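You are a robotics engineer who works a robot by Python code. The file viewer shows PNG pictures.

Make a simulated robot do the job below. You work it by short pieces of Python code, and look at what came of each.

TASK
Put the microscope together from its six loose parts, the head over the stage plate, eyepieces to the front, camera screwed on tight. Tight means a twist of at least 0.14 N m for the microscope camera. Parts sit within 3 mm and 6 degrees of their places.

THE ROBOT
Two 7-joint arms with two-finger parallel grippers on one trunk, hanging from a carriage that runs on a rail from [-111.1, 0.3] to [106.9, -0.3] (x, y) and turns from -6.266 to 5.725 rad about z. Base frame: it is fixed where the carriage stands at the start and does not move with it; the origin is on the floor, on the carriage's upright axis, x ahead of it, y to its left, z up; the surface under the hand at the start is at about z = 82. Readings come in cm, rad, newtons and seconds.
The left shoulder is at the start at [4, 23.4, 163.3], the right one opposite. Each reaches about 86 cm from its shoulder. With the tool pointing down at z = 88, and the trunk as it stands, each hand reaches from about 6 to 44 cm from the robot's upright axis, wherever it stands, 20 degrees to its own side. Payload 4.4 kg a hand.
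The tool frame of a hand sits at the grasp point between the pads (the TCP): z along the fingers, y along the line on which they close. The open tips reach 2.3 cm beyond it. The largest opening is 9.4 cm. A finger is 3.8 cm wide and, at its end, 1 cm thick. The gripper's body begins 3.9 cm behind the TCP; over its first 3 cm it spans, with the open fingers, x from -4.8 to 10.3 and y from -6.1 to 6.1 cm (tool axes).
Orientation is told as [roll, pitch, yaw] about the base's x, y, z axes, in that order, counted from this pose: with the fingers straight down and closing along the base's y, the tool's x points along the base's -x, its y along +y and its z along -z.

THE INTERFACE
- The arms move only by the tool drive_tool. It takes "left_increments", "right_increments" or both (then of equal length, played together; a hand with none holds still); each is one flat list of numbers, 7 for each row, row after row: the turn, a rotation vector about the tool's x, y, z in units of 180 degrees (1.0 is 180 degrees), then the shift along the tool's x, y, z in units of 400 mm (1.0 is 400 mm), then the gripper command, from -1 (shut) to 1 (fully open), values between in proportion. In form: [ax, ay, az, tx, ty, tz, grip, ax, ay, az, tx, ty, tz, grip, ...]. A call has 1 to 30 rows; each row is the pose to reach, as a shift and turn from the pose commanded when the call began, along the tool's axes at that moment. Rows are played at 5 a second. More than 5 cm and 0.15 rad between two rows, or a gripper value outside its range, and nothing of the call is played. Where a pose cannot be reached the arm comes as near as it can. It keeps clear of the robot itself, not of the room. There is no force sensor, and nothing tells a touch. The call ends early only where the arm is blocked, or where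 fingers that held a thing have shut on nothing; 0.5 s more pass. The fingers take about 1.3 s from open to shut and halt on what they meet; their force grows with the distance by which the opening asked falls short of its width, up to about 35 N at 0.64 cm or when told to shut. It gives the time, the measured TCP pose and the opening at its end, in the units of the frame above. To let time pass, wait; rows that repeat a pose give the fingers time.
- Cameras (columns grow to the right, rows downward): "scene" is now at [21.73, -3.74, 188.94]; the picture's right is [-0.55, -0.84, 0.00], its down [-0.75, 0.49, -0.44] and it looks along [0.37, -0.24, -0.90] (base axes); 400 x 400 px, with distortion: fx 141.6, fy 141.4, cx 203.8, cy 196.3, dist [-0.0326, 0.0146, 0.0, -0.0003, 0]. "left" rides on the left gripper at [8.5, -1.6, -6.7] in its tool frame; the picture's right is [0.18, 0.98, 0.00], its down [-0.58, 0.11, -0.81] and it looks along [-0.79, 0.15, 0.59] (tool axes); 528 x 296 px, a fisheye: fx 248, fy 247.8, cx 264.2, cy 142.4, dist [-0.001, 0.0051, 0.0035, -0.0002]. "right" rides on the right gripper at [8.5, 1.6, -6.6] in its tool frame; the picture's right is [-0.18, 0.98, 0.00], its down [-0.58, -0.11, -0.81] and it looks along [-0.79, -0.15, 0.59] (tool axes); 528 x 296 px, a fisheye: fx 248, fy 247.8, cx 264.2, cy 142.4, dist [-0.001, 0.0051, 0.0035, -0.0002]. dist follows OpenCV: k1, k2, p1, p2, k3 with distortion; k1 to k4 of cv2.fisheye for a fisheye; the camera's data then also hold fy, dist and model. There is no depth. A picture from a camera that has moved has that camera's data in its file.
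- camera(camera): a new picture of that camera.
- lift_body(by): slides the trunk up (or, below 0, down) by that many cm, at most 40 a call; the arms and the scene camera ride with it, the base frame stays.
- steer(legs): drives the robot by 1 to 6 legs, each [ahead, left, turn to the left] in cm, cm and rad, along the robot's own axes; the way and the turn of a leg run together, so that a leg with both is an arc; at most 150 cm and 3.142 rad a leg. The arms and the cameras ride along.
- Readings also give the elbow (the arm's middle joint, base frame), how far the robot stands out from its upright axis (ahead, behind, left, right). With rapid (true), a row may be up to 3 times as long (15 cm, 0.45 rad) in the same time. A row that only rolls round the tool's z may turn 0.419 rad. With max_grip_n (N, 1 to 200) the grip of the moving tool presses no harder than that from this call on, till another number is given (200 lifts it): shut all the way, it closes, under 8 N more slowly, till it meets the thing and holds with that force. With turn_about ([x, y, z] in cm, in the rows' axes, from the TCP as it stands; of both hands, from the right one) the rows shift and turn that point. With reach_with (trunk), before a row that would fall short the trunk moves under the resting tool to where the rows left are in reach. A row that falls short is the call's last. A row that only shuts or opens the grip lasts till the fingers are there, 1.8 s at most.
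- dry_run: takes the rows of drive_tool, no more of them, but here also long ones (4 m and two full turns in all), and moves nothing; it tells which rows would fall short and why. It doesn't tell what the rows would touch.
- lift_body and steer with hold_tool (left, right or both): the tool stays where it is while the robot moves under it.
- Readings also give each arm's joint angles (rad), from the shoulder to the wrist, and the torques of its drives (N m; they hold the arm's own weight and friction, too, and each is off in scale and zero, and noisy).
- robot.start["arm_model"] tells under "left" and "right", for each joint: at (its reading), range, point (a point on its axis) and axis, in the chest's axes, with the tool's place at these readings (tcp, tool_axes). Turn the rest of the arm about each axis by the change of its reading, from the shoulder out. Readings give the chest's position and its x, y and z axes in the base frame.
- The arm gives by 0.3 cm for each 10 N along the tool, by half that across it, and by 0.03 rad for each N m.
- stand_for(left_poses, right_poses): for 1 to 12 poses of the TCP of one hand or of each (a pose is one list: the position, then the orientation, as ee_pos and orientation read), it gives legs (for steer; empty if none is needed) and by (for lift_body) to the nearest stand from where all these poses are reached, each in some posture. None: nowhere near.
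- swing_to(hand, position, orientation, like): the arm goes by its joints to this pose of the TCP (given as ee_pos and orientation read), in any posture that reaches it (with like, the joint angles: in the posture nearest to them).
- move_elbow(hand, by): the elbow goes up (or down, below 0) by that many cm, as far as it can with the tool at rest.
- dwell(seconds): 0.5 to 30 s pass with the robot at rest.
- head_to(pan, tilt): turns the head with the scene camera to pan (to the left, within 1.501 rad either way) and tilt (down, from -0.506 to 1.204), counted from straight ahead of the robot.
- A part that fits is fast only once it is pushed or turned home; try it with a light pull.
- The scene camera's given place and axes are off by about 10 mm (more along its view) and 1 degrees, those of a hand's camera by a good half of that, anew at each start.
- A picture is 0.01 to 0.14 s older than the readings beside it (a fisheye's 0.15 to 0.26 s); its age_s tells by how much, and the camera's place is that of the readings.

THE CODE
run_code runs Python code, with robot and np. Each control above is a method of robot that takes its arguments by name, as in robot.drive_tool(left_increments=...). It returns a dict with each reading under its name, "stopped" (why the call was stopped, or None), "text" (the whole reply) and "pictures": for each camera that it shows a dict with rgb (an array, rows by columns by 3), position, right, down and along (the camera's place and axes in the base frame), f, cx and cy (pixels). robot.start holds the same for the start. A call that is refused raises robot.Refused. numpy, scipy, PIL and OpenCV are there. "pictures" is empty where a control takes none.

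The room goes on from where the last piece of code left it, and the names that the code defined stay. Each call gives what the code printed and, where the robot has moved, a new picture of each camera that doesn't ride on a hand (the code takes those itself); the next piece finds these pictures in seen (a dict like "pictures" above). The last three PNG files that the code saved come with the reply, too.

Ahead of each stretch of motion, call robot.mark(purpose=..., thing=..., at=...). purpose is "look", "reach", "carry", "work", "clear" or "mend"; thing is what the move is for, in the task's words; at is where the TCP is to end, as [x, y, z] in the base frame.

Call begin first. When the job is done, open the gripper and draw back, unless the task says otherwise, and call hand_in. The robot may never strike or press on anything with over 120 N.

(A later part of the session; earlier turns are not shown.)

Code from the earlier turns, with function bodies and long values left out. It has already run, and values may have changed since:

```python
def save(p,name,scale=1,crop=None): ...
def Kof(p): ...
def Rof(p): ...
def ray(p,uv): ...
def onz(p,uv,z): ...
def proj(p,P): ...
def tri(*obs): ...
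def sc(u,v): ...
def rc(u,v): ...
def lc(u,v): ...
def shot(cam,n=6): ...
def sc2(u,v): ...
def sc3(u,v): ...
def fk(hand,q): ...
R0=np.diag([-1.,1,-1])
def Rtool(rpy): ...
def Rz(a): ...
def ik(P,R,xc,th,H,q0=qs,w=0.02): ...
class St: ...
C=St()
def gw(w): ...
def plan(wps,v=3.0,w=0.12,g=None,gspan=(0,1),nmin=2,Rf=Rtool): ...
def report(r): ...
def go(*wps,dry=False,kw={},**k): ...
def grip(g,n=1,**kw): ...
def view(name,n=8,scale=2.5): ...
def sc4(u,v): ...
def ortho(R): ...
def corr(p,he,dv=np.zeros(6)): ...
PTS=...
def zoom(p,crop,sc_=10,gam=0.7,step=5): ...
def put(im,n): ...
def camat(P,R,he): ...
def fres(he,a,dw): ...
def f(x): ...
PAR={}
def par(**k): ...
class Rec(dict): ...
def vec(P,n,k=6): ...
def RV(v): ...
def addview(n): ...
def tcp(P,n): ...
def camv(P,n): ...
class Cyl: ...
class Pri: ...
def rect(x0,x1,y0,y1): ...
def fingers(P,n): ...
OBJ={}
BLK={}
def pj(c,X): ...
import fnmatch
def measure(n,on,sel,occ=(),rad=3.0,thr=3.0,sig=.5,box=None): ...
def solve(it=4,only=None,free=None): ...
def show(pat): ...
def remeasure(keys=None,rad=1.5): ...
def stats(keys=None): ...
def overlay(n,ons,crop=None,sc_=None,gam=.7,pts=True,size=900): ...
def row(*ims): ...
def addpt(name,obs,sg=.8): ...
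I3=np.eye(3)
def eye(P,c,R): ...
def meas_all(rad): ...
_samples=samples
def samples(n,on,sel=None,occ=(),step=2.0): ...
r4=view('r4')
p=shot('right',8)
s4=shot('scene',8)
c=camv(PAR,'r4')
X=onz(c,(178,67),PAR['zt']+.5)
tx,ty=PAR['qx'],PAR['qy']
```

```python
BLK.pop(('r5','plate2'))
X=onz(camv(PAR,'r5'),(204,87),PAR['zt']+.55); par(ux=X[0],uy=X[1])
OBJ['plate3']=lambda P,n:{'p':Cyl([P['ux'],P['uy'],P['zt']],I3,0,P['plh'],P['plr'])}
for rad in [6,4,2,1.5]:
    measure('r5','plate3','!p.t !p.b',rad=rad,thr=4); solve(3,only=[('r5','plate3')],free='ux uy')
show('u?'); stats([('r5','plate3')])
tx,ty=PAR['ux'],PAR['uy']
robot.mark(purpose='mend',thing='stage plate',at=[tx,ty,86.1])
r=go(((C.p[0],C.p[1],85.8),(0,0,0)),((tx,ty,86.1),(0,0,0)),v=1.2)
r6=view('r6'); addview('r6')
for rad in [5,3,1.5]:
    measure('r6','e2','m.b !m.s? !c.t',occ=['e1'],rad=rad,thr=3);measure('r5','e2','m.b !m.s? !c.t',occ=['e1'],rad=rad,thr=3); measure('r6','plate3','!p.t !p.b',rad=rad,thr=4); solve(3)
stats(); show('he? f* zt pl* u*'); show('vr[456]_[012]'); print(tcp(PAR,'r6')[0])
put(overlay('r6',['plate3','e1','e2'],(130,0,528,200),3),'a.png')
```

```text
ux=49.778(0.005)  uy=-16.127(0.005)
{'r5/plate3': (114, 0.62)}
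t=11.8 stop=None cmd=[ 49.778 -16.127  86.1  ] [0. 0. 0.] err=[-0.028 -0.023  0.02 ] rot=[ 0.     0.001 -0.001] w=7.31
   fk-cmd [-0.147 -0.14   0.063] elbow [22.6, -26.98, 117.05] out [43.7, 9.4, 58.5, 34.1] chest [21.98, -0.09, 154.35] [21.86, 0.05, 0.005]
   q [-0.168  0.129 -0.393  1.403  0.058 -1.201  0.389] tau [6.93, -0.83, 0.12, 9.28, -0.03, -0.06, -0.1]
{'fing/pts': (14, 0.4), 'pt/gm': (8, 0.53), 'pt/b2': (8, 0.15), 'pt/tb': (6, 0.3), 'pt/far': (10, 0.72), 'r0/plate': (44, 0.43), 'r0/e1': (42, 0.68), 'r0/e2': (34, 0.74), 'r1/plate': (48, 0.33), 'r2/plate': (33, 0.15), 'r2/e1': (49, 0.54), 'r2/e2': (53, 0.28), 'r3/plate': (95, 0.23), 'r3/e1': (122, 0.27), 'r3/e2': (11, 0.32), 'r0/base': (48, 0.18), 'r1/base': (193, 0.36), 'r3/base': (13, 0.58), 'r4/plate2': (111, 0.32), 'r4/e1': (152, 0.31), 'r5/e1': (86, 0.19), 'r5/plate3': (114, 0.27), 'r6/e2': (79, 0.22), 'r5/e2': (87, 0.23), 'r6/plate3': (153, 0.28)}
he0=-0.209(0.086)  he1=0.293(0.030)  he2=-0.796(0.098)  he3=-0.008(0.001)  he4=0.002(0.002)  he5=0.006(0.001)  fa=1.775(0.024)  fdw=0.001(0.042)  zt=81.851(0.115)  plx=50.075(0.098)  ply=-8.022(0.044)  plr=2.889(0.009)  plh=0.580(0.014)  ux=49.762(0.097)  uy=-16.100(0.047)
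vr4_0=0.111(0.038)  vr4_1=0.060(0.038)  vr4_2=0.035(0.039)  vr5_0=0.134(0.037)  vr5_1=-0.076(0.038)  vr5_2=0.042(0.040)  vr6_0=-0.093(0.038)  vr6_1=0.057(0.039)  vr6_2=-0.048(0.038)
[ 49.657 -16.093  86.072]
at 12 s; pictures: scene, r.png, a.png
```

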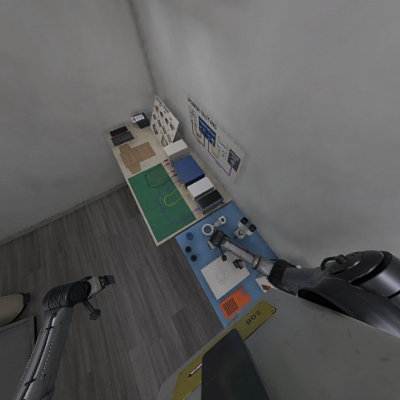

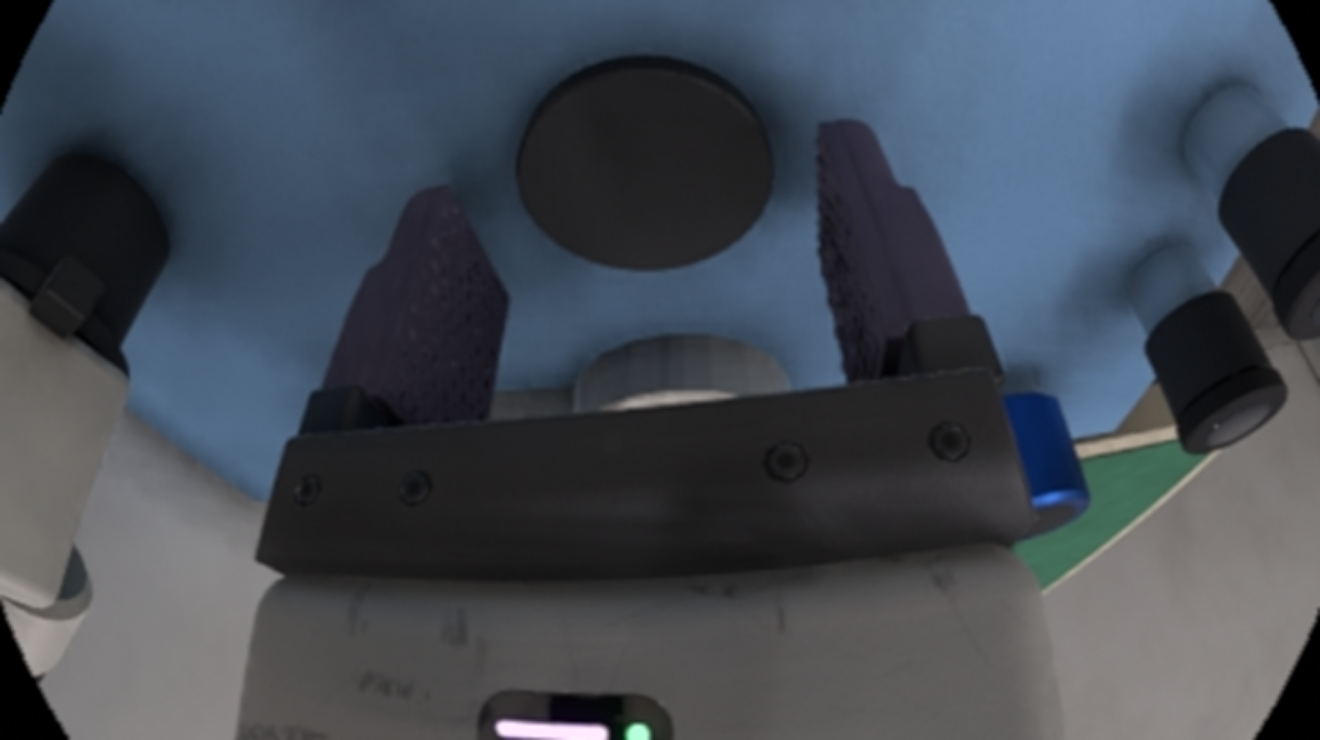

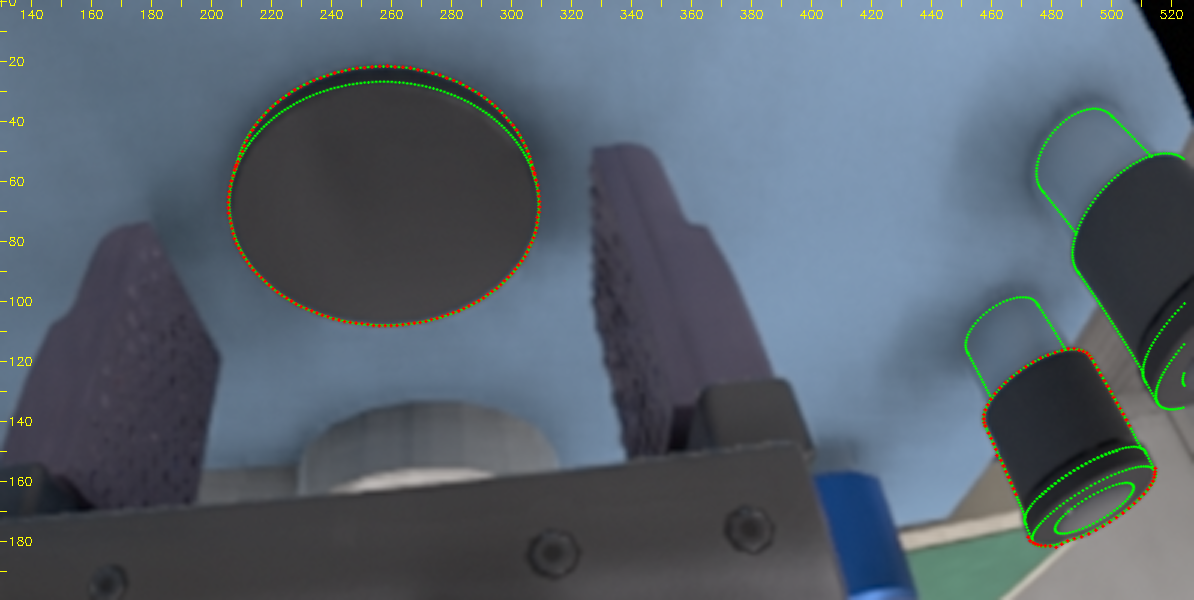

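```python
robot.mark(purpose='reach',thing='stage plate',at=[49.8,-16.12,84.75])
r=go(((49.82,-16.12,84.75),(0,0,0)),v=.8)
r=grip(-1,max_grip_n=15)
r7=view('r7'); addview('r7')
for rad in [5,3,1.5]:
    measure('r7','e2','m.b !m.s? !c.t',occ=['e1'],rad=rad,thr=3); measure('r7','plate3','!p.t !p.b',rad=rad,thr=4); solve(3,free='vr7*')
print(tcp(PAR,'r7')[0])
put(overlay('r7',['plate3'],(160,20,360,150),6),'a.png')
```

```text
t=12.8 stop=None cmd=[ 49.82 -16.12  84.75] [0. 0. 0.] err=[ 0.03 -0.01 -0.08] rot=[ 0.     0.001 -0.001] w=7.31
   fk-cmd [-0.015 -0.084 -0.018] elbow [23.32, -26.57, 117.06] out [43.7, 9.4, 58.5, 33.6] chest [21.97, -0.09, 154.35] [21.86, 0.05, 0.005]
   q [-0.147  0.117 -0.394  1.333  0.054 -1.154  0.387] tau [6.02, -0.59, 0.03, 9.51, 0.0, -0.08, -0.09]
t=14.3 stop=None cmd=[ 49.82 -16.12  84.75] [0. 0. 0.] err=[ 0.03 -0.01 -0.08] rot=[ 0.     0.001 -0.001] w=5.69
   fk-cmd [-0.016 -0.056 -0.018] elbow [23.32, -26.57, 117.06] out [43.7, 9.4, 58.5, 33.6] chest [21.98, -0.09, 154.35] [21.86, 0.05, 0.005]
   q [-0.147  0.117 -0.394  1.333  0.056 -1.154  0.387] tau [6.73, -0.81, 0.04, 9.13, 0.05, 0.0, -0.11]
[ 49.84  -16.059  84.679]
at 14 s; pictures: scene, r.png, a.png
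```

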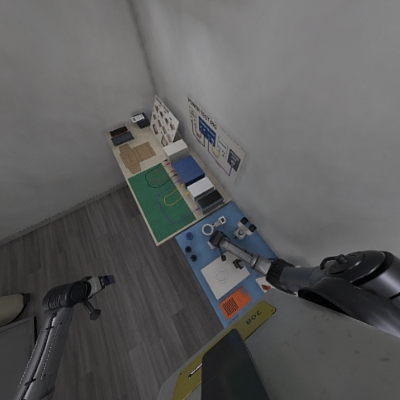

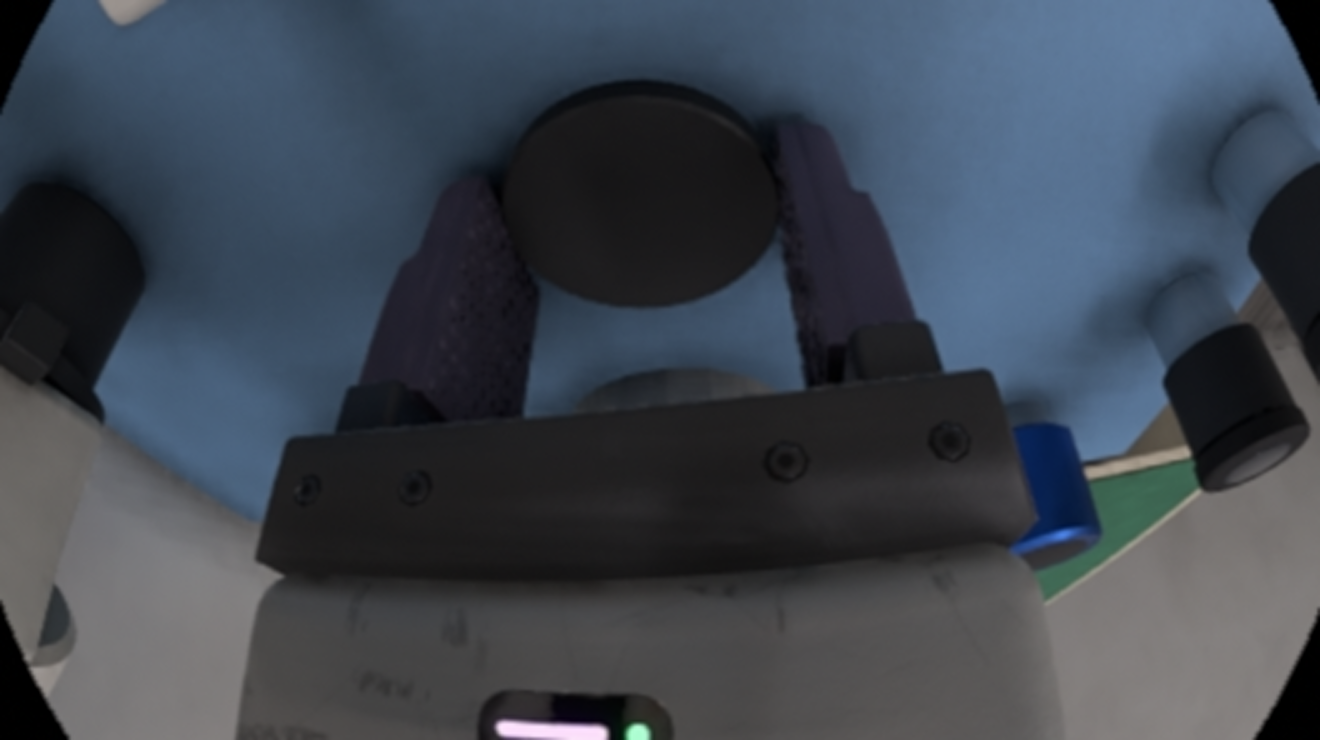

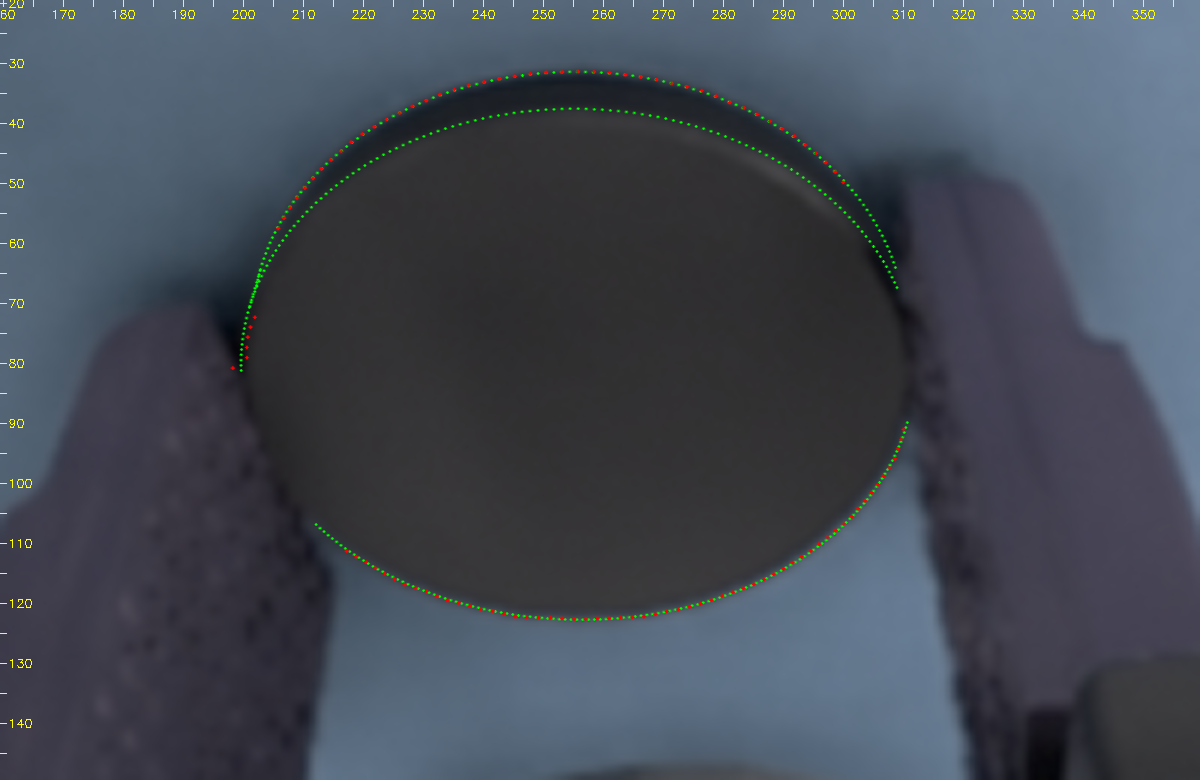

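```python
BLK.pop(('r7','plate3'))
robot.mark(purpose='carry',thing='stage plate',at=[32.96,-8.68,86.3])
r=go(((49.3,-15.4,87.5),(0,0,0)),((42,-10,91.5),(0,0,0)),((32.96,-8.68,91.2),(0,0,0)),v=2.4)
r8=view('r8'); addview('r8')
par(ph0=(0,.5),ph1=(0,.3),ph2=(2.83,.2),ph3=(0,.05),ph4=(0,.1))
def held(P,n,pre,k=5):
    t,R=tcp(P,n); d=np.r_[vec(P,pre,k),np.zeros(6-k)]; return t+R@d[:3], R@RV(d[3:])@R0
def _f(P,n):
    c,R=held(P,n,'ph'); return {'p':Cyl(c,R,0,P['plh'],P['plr'])}
OBJ['plateH']=_f
put(overlay('r8',['plateH','base'],(60,0,460,170),3),'a.png')
```

```text
t=17.2 stop=None cmd=[32.96 -8.68 91.2 ] [0. 0. 0.] err=[-0.08  0.06  0.11] rot=[-0.    -0.001 -0.001] w=5.69
   fk-cmd [-0.104  0.042  0.163] elbow [8.47, -25.6, 121.03] out [43.7, 21.6, 58.5, 32.2] chest [21.98, -0.08, 154.31] [21.86, 0.05, 0.005]
   q [-0.557  0.101 -0.543  1.761 -0.213 -1.236  0.588] tau [-4.89, -2.46, -2.34, 9.33, 0.11, -0.08, -0.11]
at 17 s; pictures: scene, r.png, a.png
```

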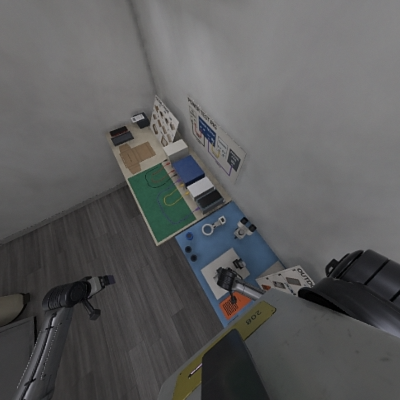

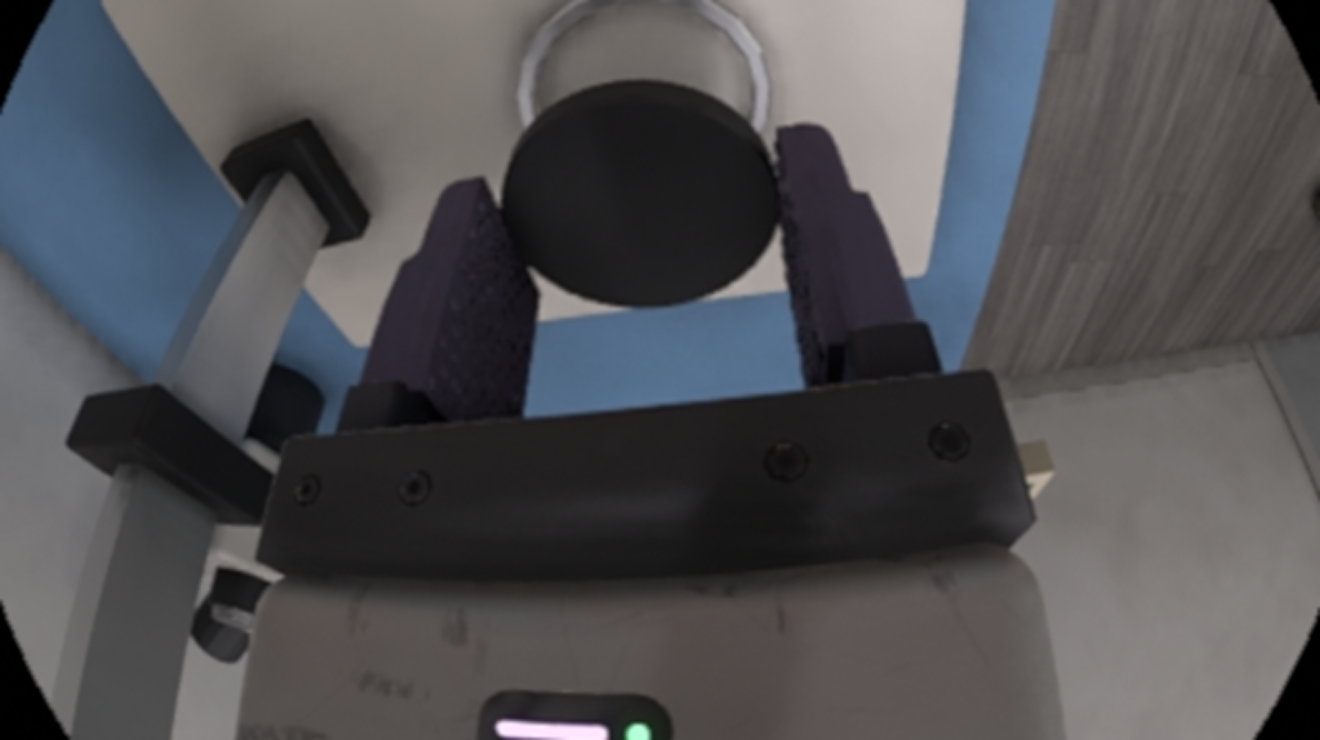

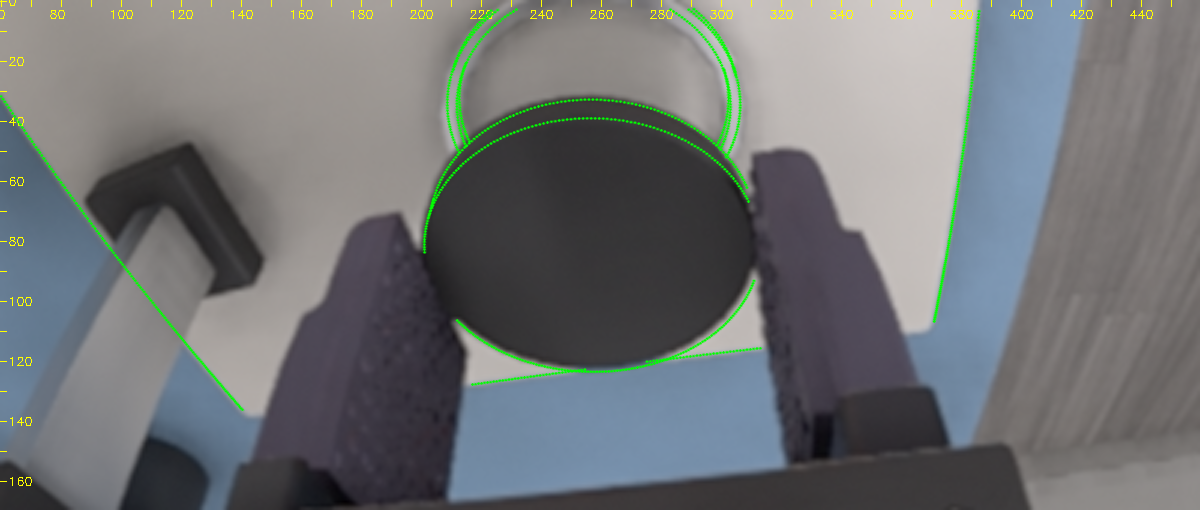

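```python
par(cx=33.0,cy=-20.7,cw=1.5,cd=1.0,cch=(.6,.5),cz=100.0,fw=2.5,fd=2.0,fh=1.0,kw=2.3,kd=1.8,kz0=92.0,kz1=93.2,wr=3.42,wri=3.0,wh=(.3,.2))
def cham(w,d,c): return [(-w,-d),(w,-d),(w,d),(-w+c,d),(-w,d-c)]
def base(P,n):
    R=Rz(P['byaw']); c=[P['cx'],P['cy'],0]
    return {'b':Pri([P['bx'],P['by'],0],R,P['zt'],P['bz'],rect(-P['bw'],P['bw'],-P['bl'],P['bl'])),'w':Cyl([P['wx'],P['wy'],P['bz']],I3,0,P['wh'],P['wr'],P['wri']),
    'f':Pri(c,R,P['bz'],P['bz']+P['fh'],rect(-P['fw'],P['fw'],-P['fd'],P['fd'])),'k':Pri(c,R,P['kz0'],P['kz1'],rect(-P['kw'],P['kw'],-P['kd'],P['kd'])),'c':Pri(c,R,P['bz']+P['fh'],P['cz'],rect(-P['cw'],P['cw'],-P['cd'],P['cd']))}
OBJ['base']=base
put(overlay('r8',['plateH','base'],(10,35,170,296),4),'a.png');put(zoom(r8,(195,0,320,65),9,1),'b.png');put(row(overlay('r1',['base'],(130,30,210,120),7),overlay('r0',['base'],(350,0,400,20),10)),'c.png')
```

```text
at 17 s; pictures: a.png, b.png, c.png
```

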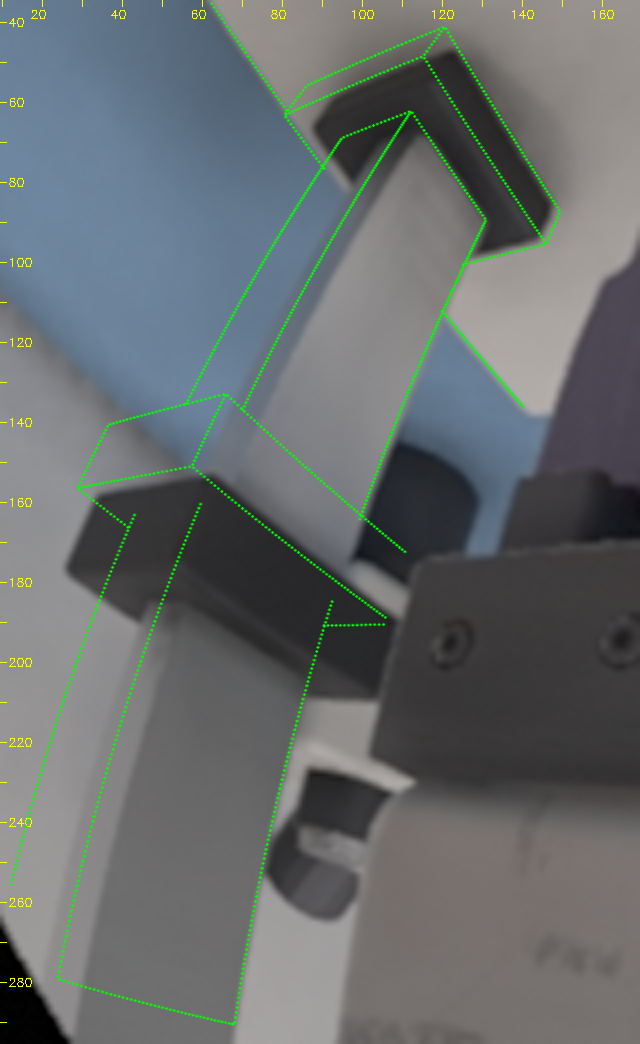

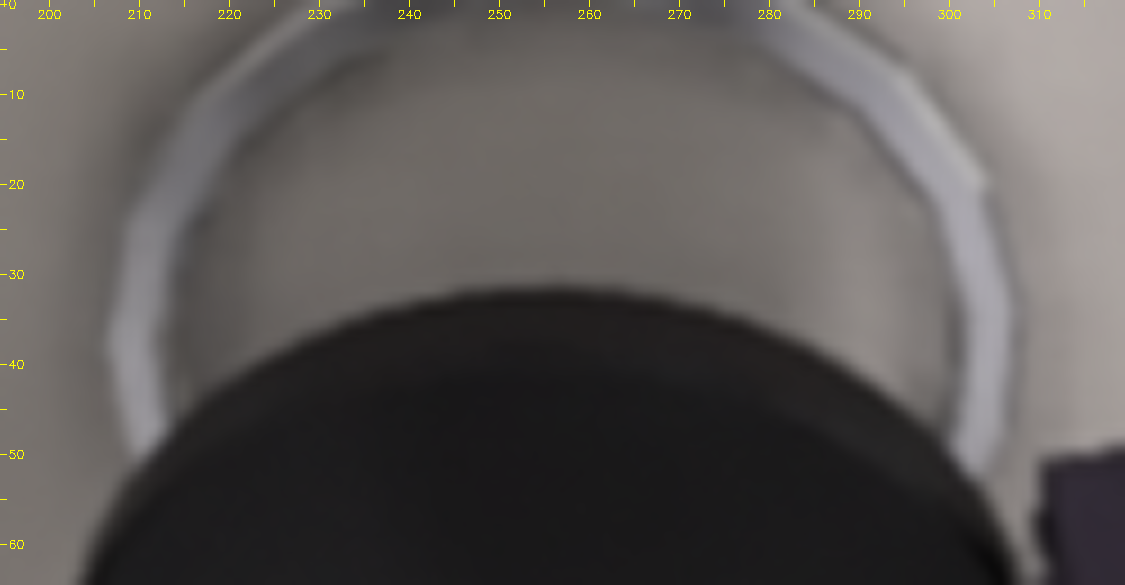

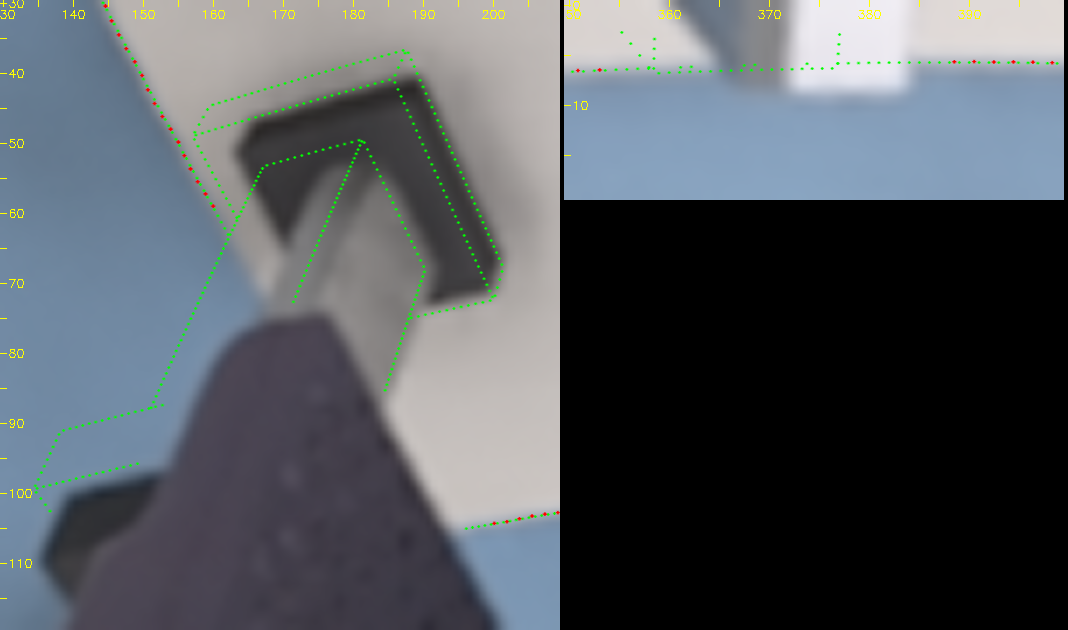

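```python
def click(n,on,L,sg=.7):
    def res(P):
        c=camv(P,n); pr=OBJ[on](P,n)
        return np.concatenate([(pj(c,pr[k].edge(e,np.array([t*1.]),c['position']))[0]-uv)/sg for k,e,t,uv in L])
    BLK[('click',n,on)]=res; return ('click',n,on)
ks=[click('r8','base',[('f','v3',0,(123.3,47.5)),('f','v2',0,(148.3,85.8)),('f','v2',1,(144.5,95.3)),('f','v0',1,(87.8,66.5)),('k','v3',0,(62.8,153.3)),('k','v0',0,(33.8,158.5)),('k','v0',1,(25.8,177)),('k','v3',1,(55.8,176)),('c','v2',0,(130.8,89.5)),('c','v0',0,(105,70.8))],5),
click('r1','base',[('f','v3',0,(189.5,40.5)),('f','v0',1,(163.1,51.2)),('f','v2',1,(199.5,70.9)),('k','v0',0,(138.9,100.1)),('k','v0',1,(135.4,109.5)),('c','v2',0,(191.2,67.8)),('c','v0',0,(176.4,54.1))],5),
click('r0','base',[('c','v2',1,(384.1,8.7)),('c','v1',1,(371.7,8.8))],5)]
solve(8,only=ks,free='cx cy cw cd cz fw fd fh k*')
for k in ks: BLK.pop(k)
show('c* f? k*')
for rad in [2.5,1.5,1.5]:
    measure('r8','base','b.t? w.t w.ti f.b? f.t0 f.t1 k.b? k.t0 k.t1 k.v0 c.v0 c.v2',occ=['plateH'],rad=rad,thr=2.5)
    measure('r1','base','b.t? f.b? f.t0 f.t1 k.b? k.t0 k.t1 k.v0 c.v0 c.v2 w.t w.ti',rad=rad,thr=5)
    measure('r0','base','b.t? c.t?',rad=rad,box=lambda u,v:not 355<u<370)
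    measure('r8','plateH','!p.t !p.b',rad=rad,thr=8)
    solve(3)
stats([k for k in BLK if 'base' in k or 'r8' in k]); show('he? zt pl? ph? w* b* c* f? k*'); print(tcp(PAR,'r8')[0],held(PAR,'r8','ph')[0])
put(overlay('r8',['plateH','base'],(10,35,170,296),4),'a.png');put(overlay('r8',['plateH','base'],(195,0,320,130),8,1),'b.png');put(overlay('r1',['base'],(130,0,310,120),6),'c.png')
```

```text
fa=1.775(0.024)  cx=33.119(0.195)  cy=-20.193(0.242)  cw=1.204(0.256)  cd=0.602(0.243)  cch=0.600(0.000)  cz=101.088(0.722)  fw=2.133(0.209)  fd=1.573(0.253)  fh=1.196(0.346)  kw=2.239(0.236)  kd=1.770(0.242)  kz0=93.278(0.236)  kz1=94.566(0.215)
{'r0/base': (57, 0.16), 'r1/base': (335, 0.59), 'r3/base': (13, 0.52), 'r8/base': (548, 0.33), 'r8/plateH': (133, 0.22)}
he0=-0.217(0.076)  he1=0.308(0.027)  he2=-0.811(0.087)  he3=-0.007(0.001)  he4=0.001(0.002)  he5=0.005(0.001)  fa=1.777(0.022)  zt=81.860(0.099)  plx=50.049(0.086)  ply=-8.050(0.040)  plr=2.887(0.009)  plh=0.577(0.013)  wx=33.085(0.095)  wy=-8.708(0.042)  wz=83.300(0.000)  wr=3.400(0.018)  wri=3.045(0.017)  wh=-0.026(0.088)  bx=33.070(0.085)  by=-11.700(0.042)  bw=8.967(0.032)  bl=12.000(0.030)  byaw=-0.004(0.002)  bz=83.452(0.100)  ph0=0.032(0.077)  ph1=-0.055(0.021)  ph2=2.901(0.091)  ph3=0.001(0.004)  ph4=-0.012(0.005)  cx=33.059(0.083)  cy=-19.977(0.048)  cw=1.290(0.015)  cd=0.599(0.022)  cch=0.600(0.000)  cz=100.920(0.118)  fw=2.099(0.025)  fd=1.290(0.031)  fh=1.275(0.065)  kw=2.307(0.012)  kd=1.751(0.020)  kz0=93.358(0.095)  kz1=94.629(0.095)
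[32.845 -8.569 91.294] [32.817 -8.624 88.393]
at 17 s; pictures: a.png, b.png, c.png
```

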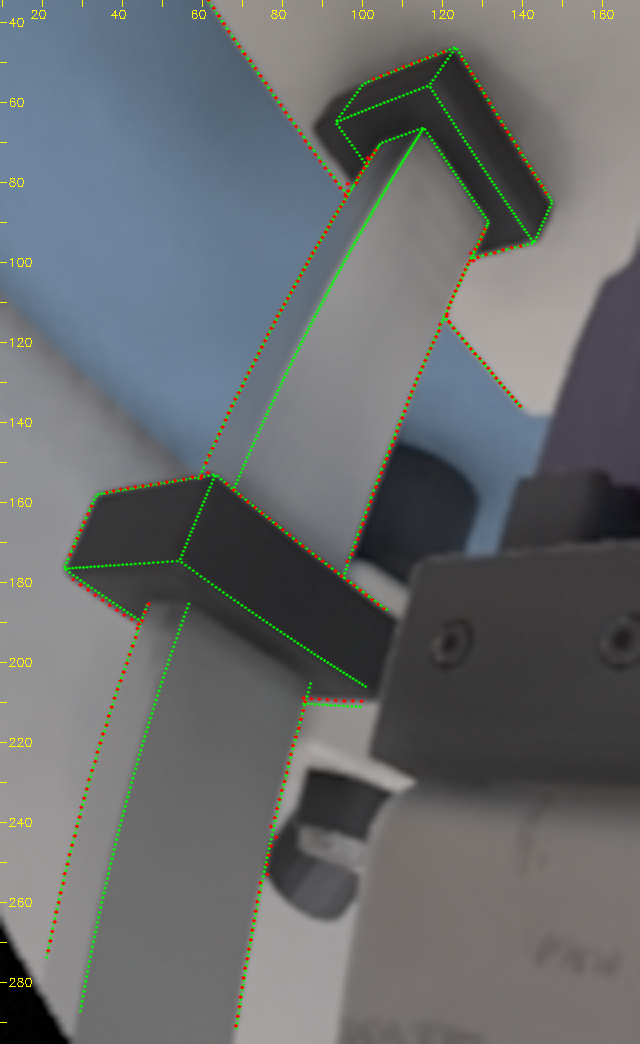

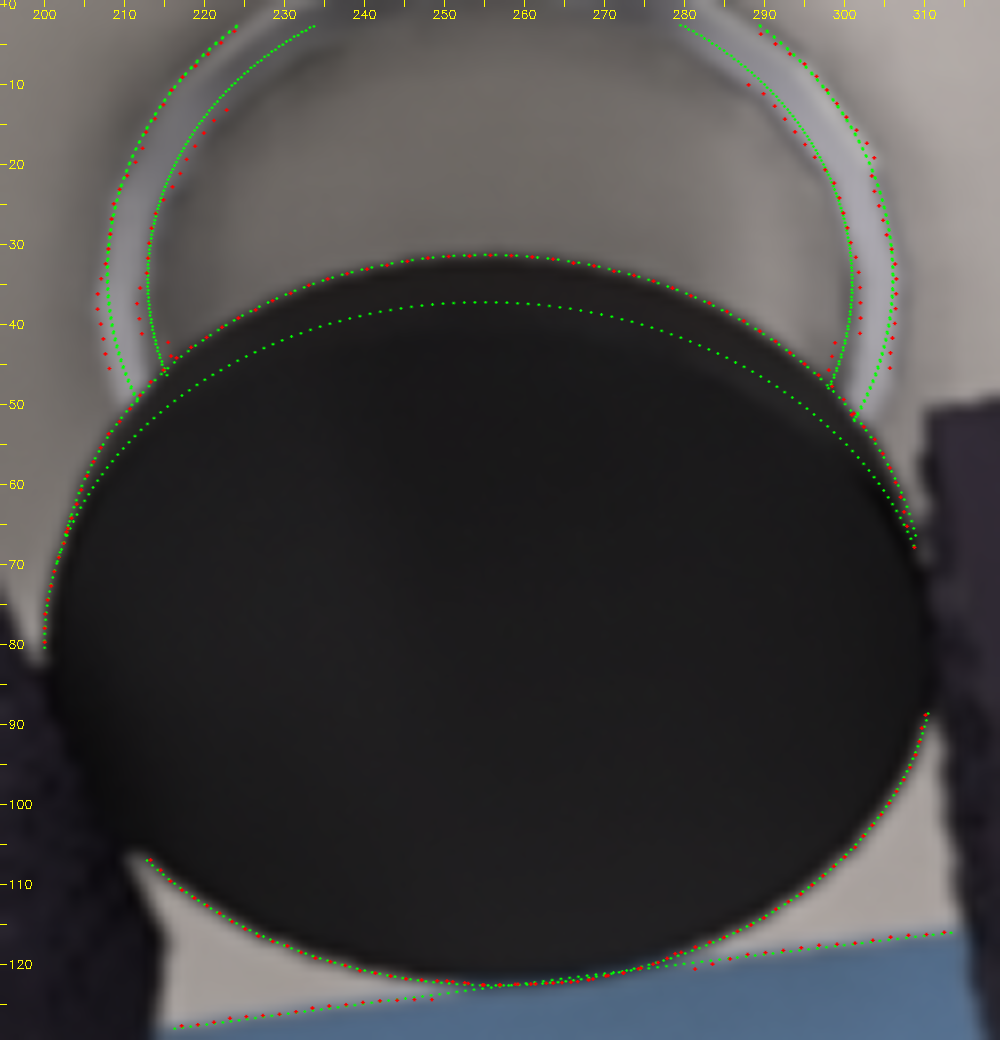

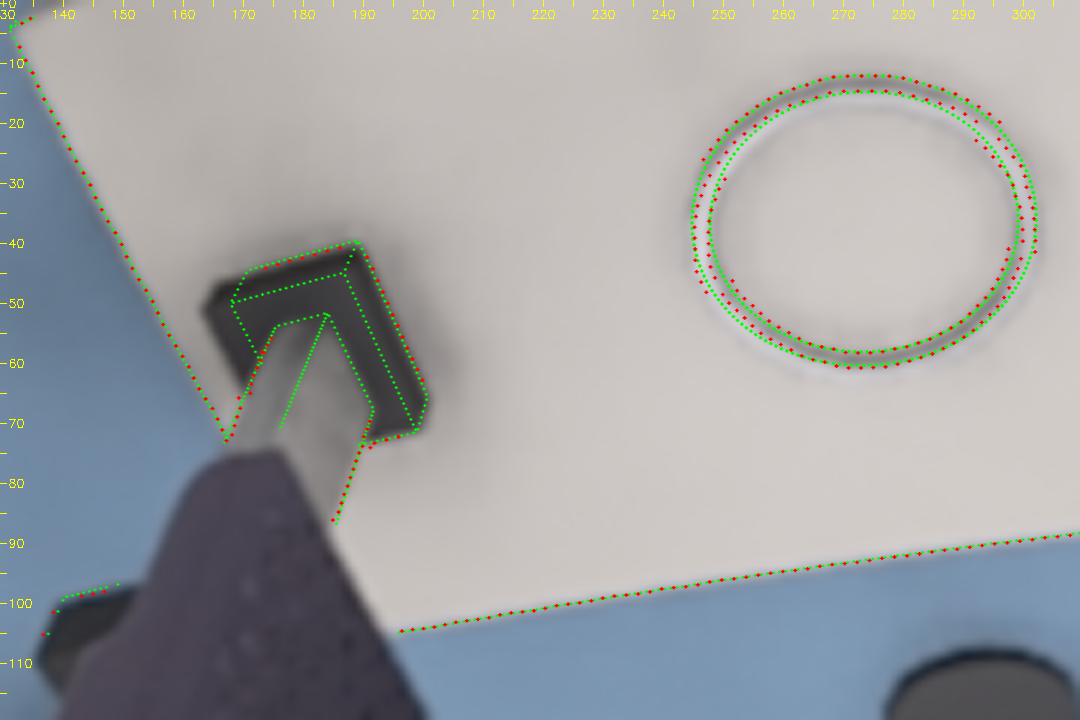

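```python
par(wh=(.3,.08),fy=-20.25,fd=1.6,ky=-19.98)
def base(P,n):
    R=Rz(P['byaw']); c=[P['cx'],P['cy'],0]
    return {'b':Pri([P['bx'],P['by'],0],R,P['zt'],P['bz'],rect(-P['bw'],P['bw'],-P['bl'],P['bl'])),'w':Cyl([P['wx'],P['wy'],P['bz']],I3,0,P['wh'],P['wr'],P['wri']),
    'f':Pri([P['cx'],P['fy'],0],R,P['bz'],P['bz']+P['fh'],rect(-P['fw'],P['fw'],-P['fd'],P['fd'])),'k':Pri([P['cx'],P['ky'],0],R,P['kz0'],P['kz1'],rect(-P['kw'],P['kw'],-P['kd'],P['kd'])),'c':Pri(c,R,P['bz']+P['fh'],P['cz'],rect(-P['cw'],P['cw'],-P['cd'],P['cd']))}
OBJ['base']=base
measure('r1','base','b.t? f.b? f.t0 f.t1 k.b? k.t0 k.t1 k.v0 c.v0 c.v2',rad=2,thr=5)
d=np.array([33.09,-8.70,PAR['bz']+.9])-held(PAR,'r8','ph')[0]
r=go((C.p+d,(0,0,0)),v=1.6)
r9=view('r9'); addview('r9')
for rad in [3,1.5,1.5]:
    for n in ['r8','r9']:
        measure(n,'base','b.t? w.t w.ti f.b? f.t0 f.t1 !k.* c.v0 c.v2',occ=['plateH'],rad=rad,thr=2.5)
        measure(n,'plateH','!p.t !p.b',rad=rad,thr=8)
    solve(3)
stats([k for k in BLK if 'base' in k or 'r9' in k]); show('he? zt pl? ph? w* b* c* f? k*'); print(tcp(PAR,'r9')[0],held(PAR,'r9','ph')[0])
put(overlay('r9',['plateH','base'],(10,35,170,296),4),'a.png');put(overlay('r9',['plateH','base'],(185,0,330,130),8,.7),'b.png')
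```

```text
t=18.6 stop=None cmd=[33.233 -8.756 87.158] [0. 0. 0.] err=[-0.073  0.136  0.112] rot=[ 0.002 -0.001 -0.001] w=5.69
   fk-cmd [-0.055  0.067  0.164] elbow [10.62, -25.01, 120.64] out [43.7, 20.0, 58.5, 31.8] chest [21.98, -0.09, 154.31] [21.86, 0.05, 0.005]
   q [-0.504  0.082 -0.532  1.599 -0.204 -1.127  0.599] tau [-3.75, -3.22, -2.01, 8.65, 0.06, 0.05, -0.11]
{'r0/base': (57, 0.19), 'r1/base': (184, 0.28), 'r3/base': (13, 0.54), 'r8/base': (563, 0.37), 'r9/base': (526, 0.37), 'r9/plateH': (64, 0.29)}
he0=-0.225(0.075)  he1=0.314(0.026)  he2=-0.810(0.087)  he3=-0.006(0.001)  he4=0.001(0.002)  he5=0.005(0.001)  fa=1.776(0.022)  zt=81.855(0.098)  plx=50.052(0.085)  ply=-8.054(0.039)  plr=2.887(0.009)  plh=0.576(0.013)  wx=33.180(0.093)  wy=-8.697(0.040)  wz=83.300(0.000)  wr=3.450(0.020)  wri=3.038(0.018)  wh=0.233(0.067)  bx=33.075(0.084)  by=-11.703(0.038)  bw=8.959(0.031)  bl=11.979(0.028)  byaw=-0.004(0.002)  bz=83.474(0.098)  ph0=0.039(0.077)  ph1=-0.053(0.021)  ph2=2.889(0.090)  ph3=0.003(0.003)  ph4=-0.009(0.004)  cx=33.097(0.081)  cy=-19.980(0.044)  cw=1.288(0.015)  cd=0.601(0.022)  cch=0.600(0.000)  cz=100.904(0.117)  fw=2.101(0.015)  fd=1.661(0.019)  fh=1.230(0.031)  kw=2.140(0.012)  kd=1.754(0.019)  kz0=93.186(0.093)  kz1=94.626(0.093)  fy=-20.359(0.045)  ky=-20.342(0.046)
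[33.097 -8.601 87.279] [33.059 -8.648 84.389]
at 19 s; pictures: scene, r.png, a.png, b.png
```

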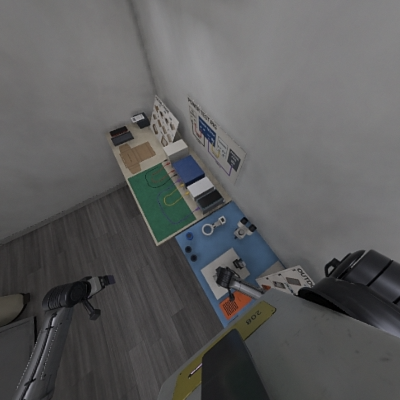

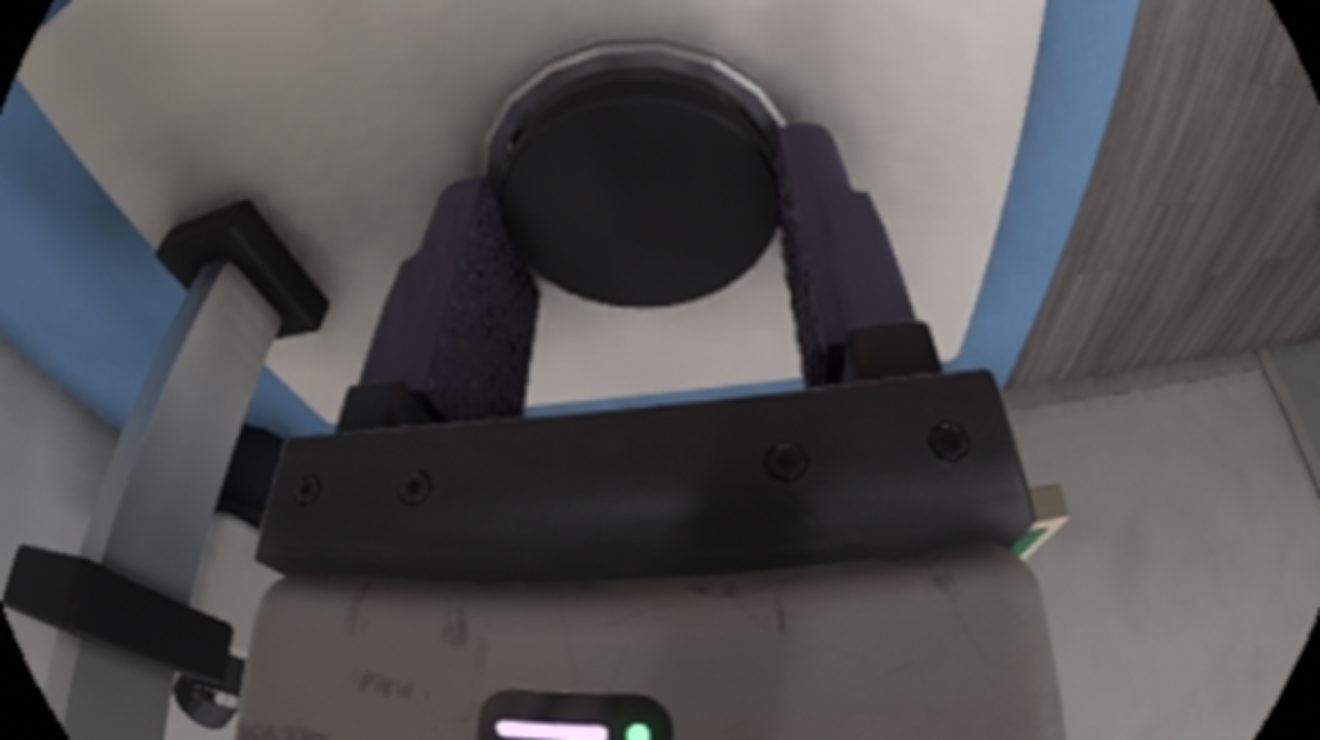

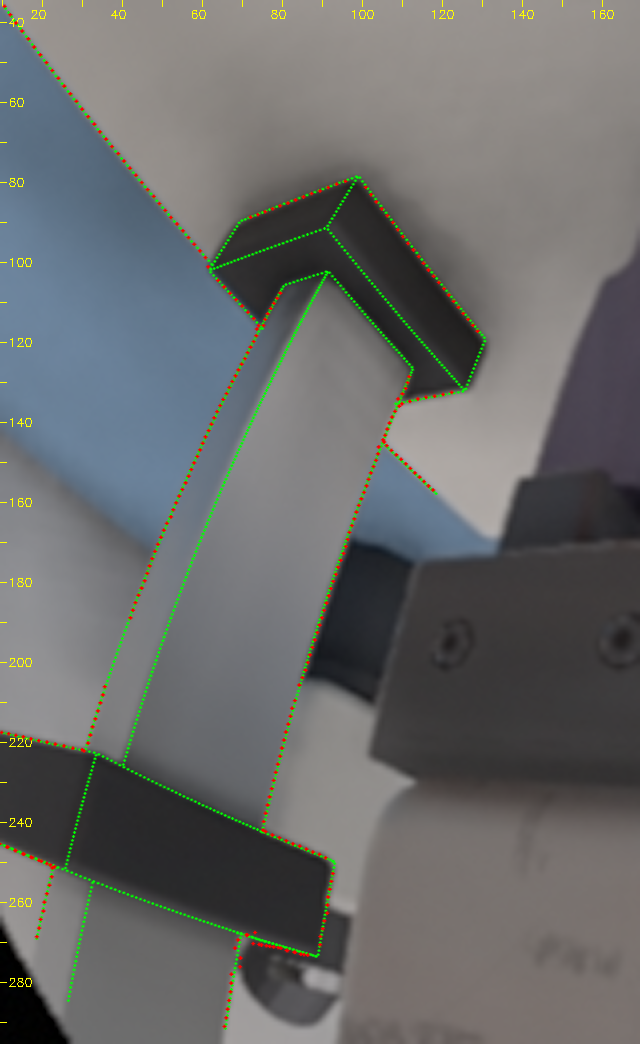

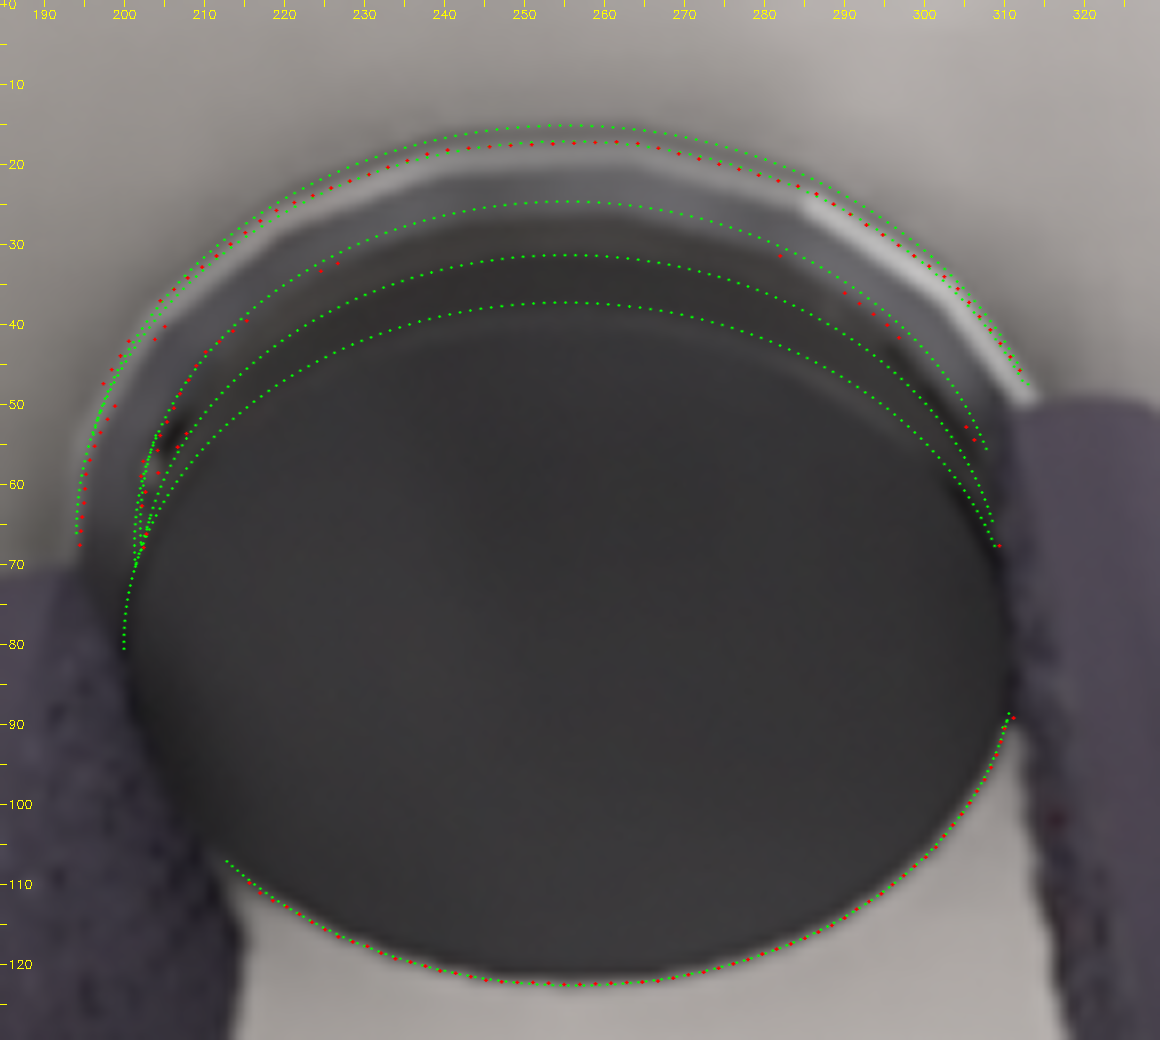

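```python
def ngon(r,n=16,ph=0): a=ph+2*np.pi*np.arange(n)/n; return np.c_[np.cos(a),np.sin(a)]*r/np.cos(np.pi/n)
par(wh=(.4,.1),wr=3.3,wri=2.97,wx=33.13,wph=(np.pi/16,.1))
_base=base
def base(P,n):
    d=_base(P,n); c=[P['wx'],P['wy'],P['bz']]; d['w']=Cyl(c,I3,0,P['wh'],P['wr']-.01,P['wri']*1.025)
    d['wo']=Pri(c,I3,0,P['wh'],ngon(P['wr'],16,P['wph']),False); d['wi']=Pri(c,I3,0,P['wh'],ngon(P['wri'],16,P['wph']),False); return d
OBJ['base']=base
for rad in [1.5,1.2]:
    for n in ['r8','r9']: measure(n,'base','b.t? wo.t* wi.t* f.b? f.t0 f.t1 !k.* c.v0 c.v2',occ=['plateH'],rad=rad,thr=2.5)
    solve(3)
show('w* bx bz cx'); print(held(PAR,'r9','ph')[0])
put(overlay('r8',['plateH','base'],(195,0,320,70),8,1),'a.png');put(overlay('r9',['plateH','base'],(185,0,330,90),8,.7),'b.png')
```

```text
wx=33.213(0.095)  wy=-8.724(0.040)  wz=83.300(0.000)  wr=3.374(0.021)  wri=3.054(0.020)  wh=0.376(0.074)  bx=33.074(0.084)  bz=83.475(0.098)  cx=33.098(0.081)  wph=0.186(0.008)
[33.056 -8.642 84.387]
at 19 s; pictures: a.png, b.png
```

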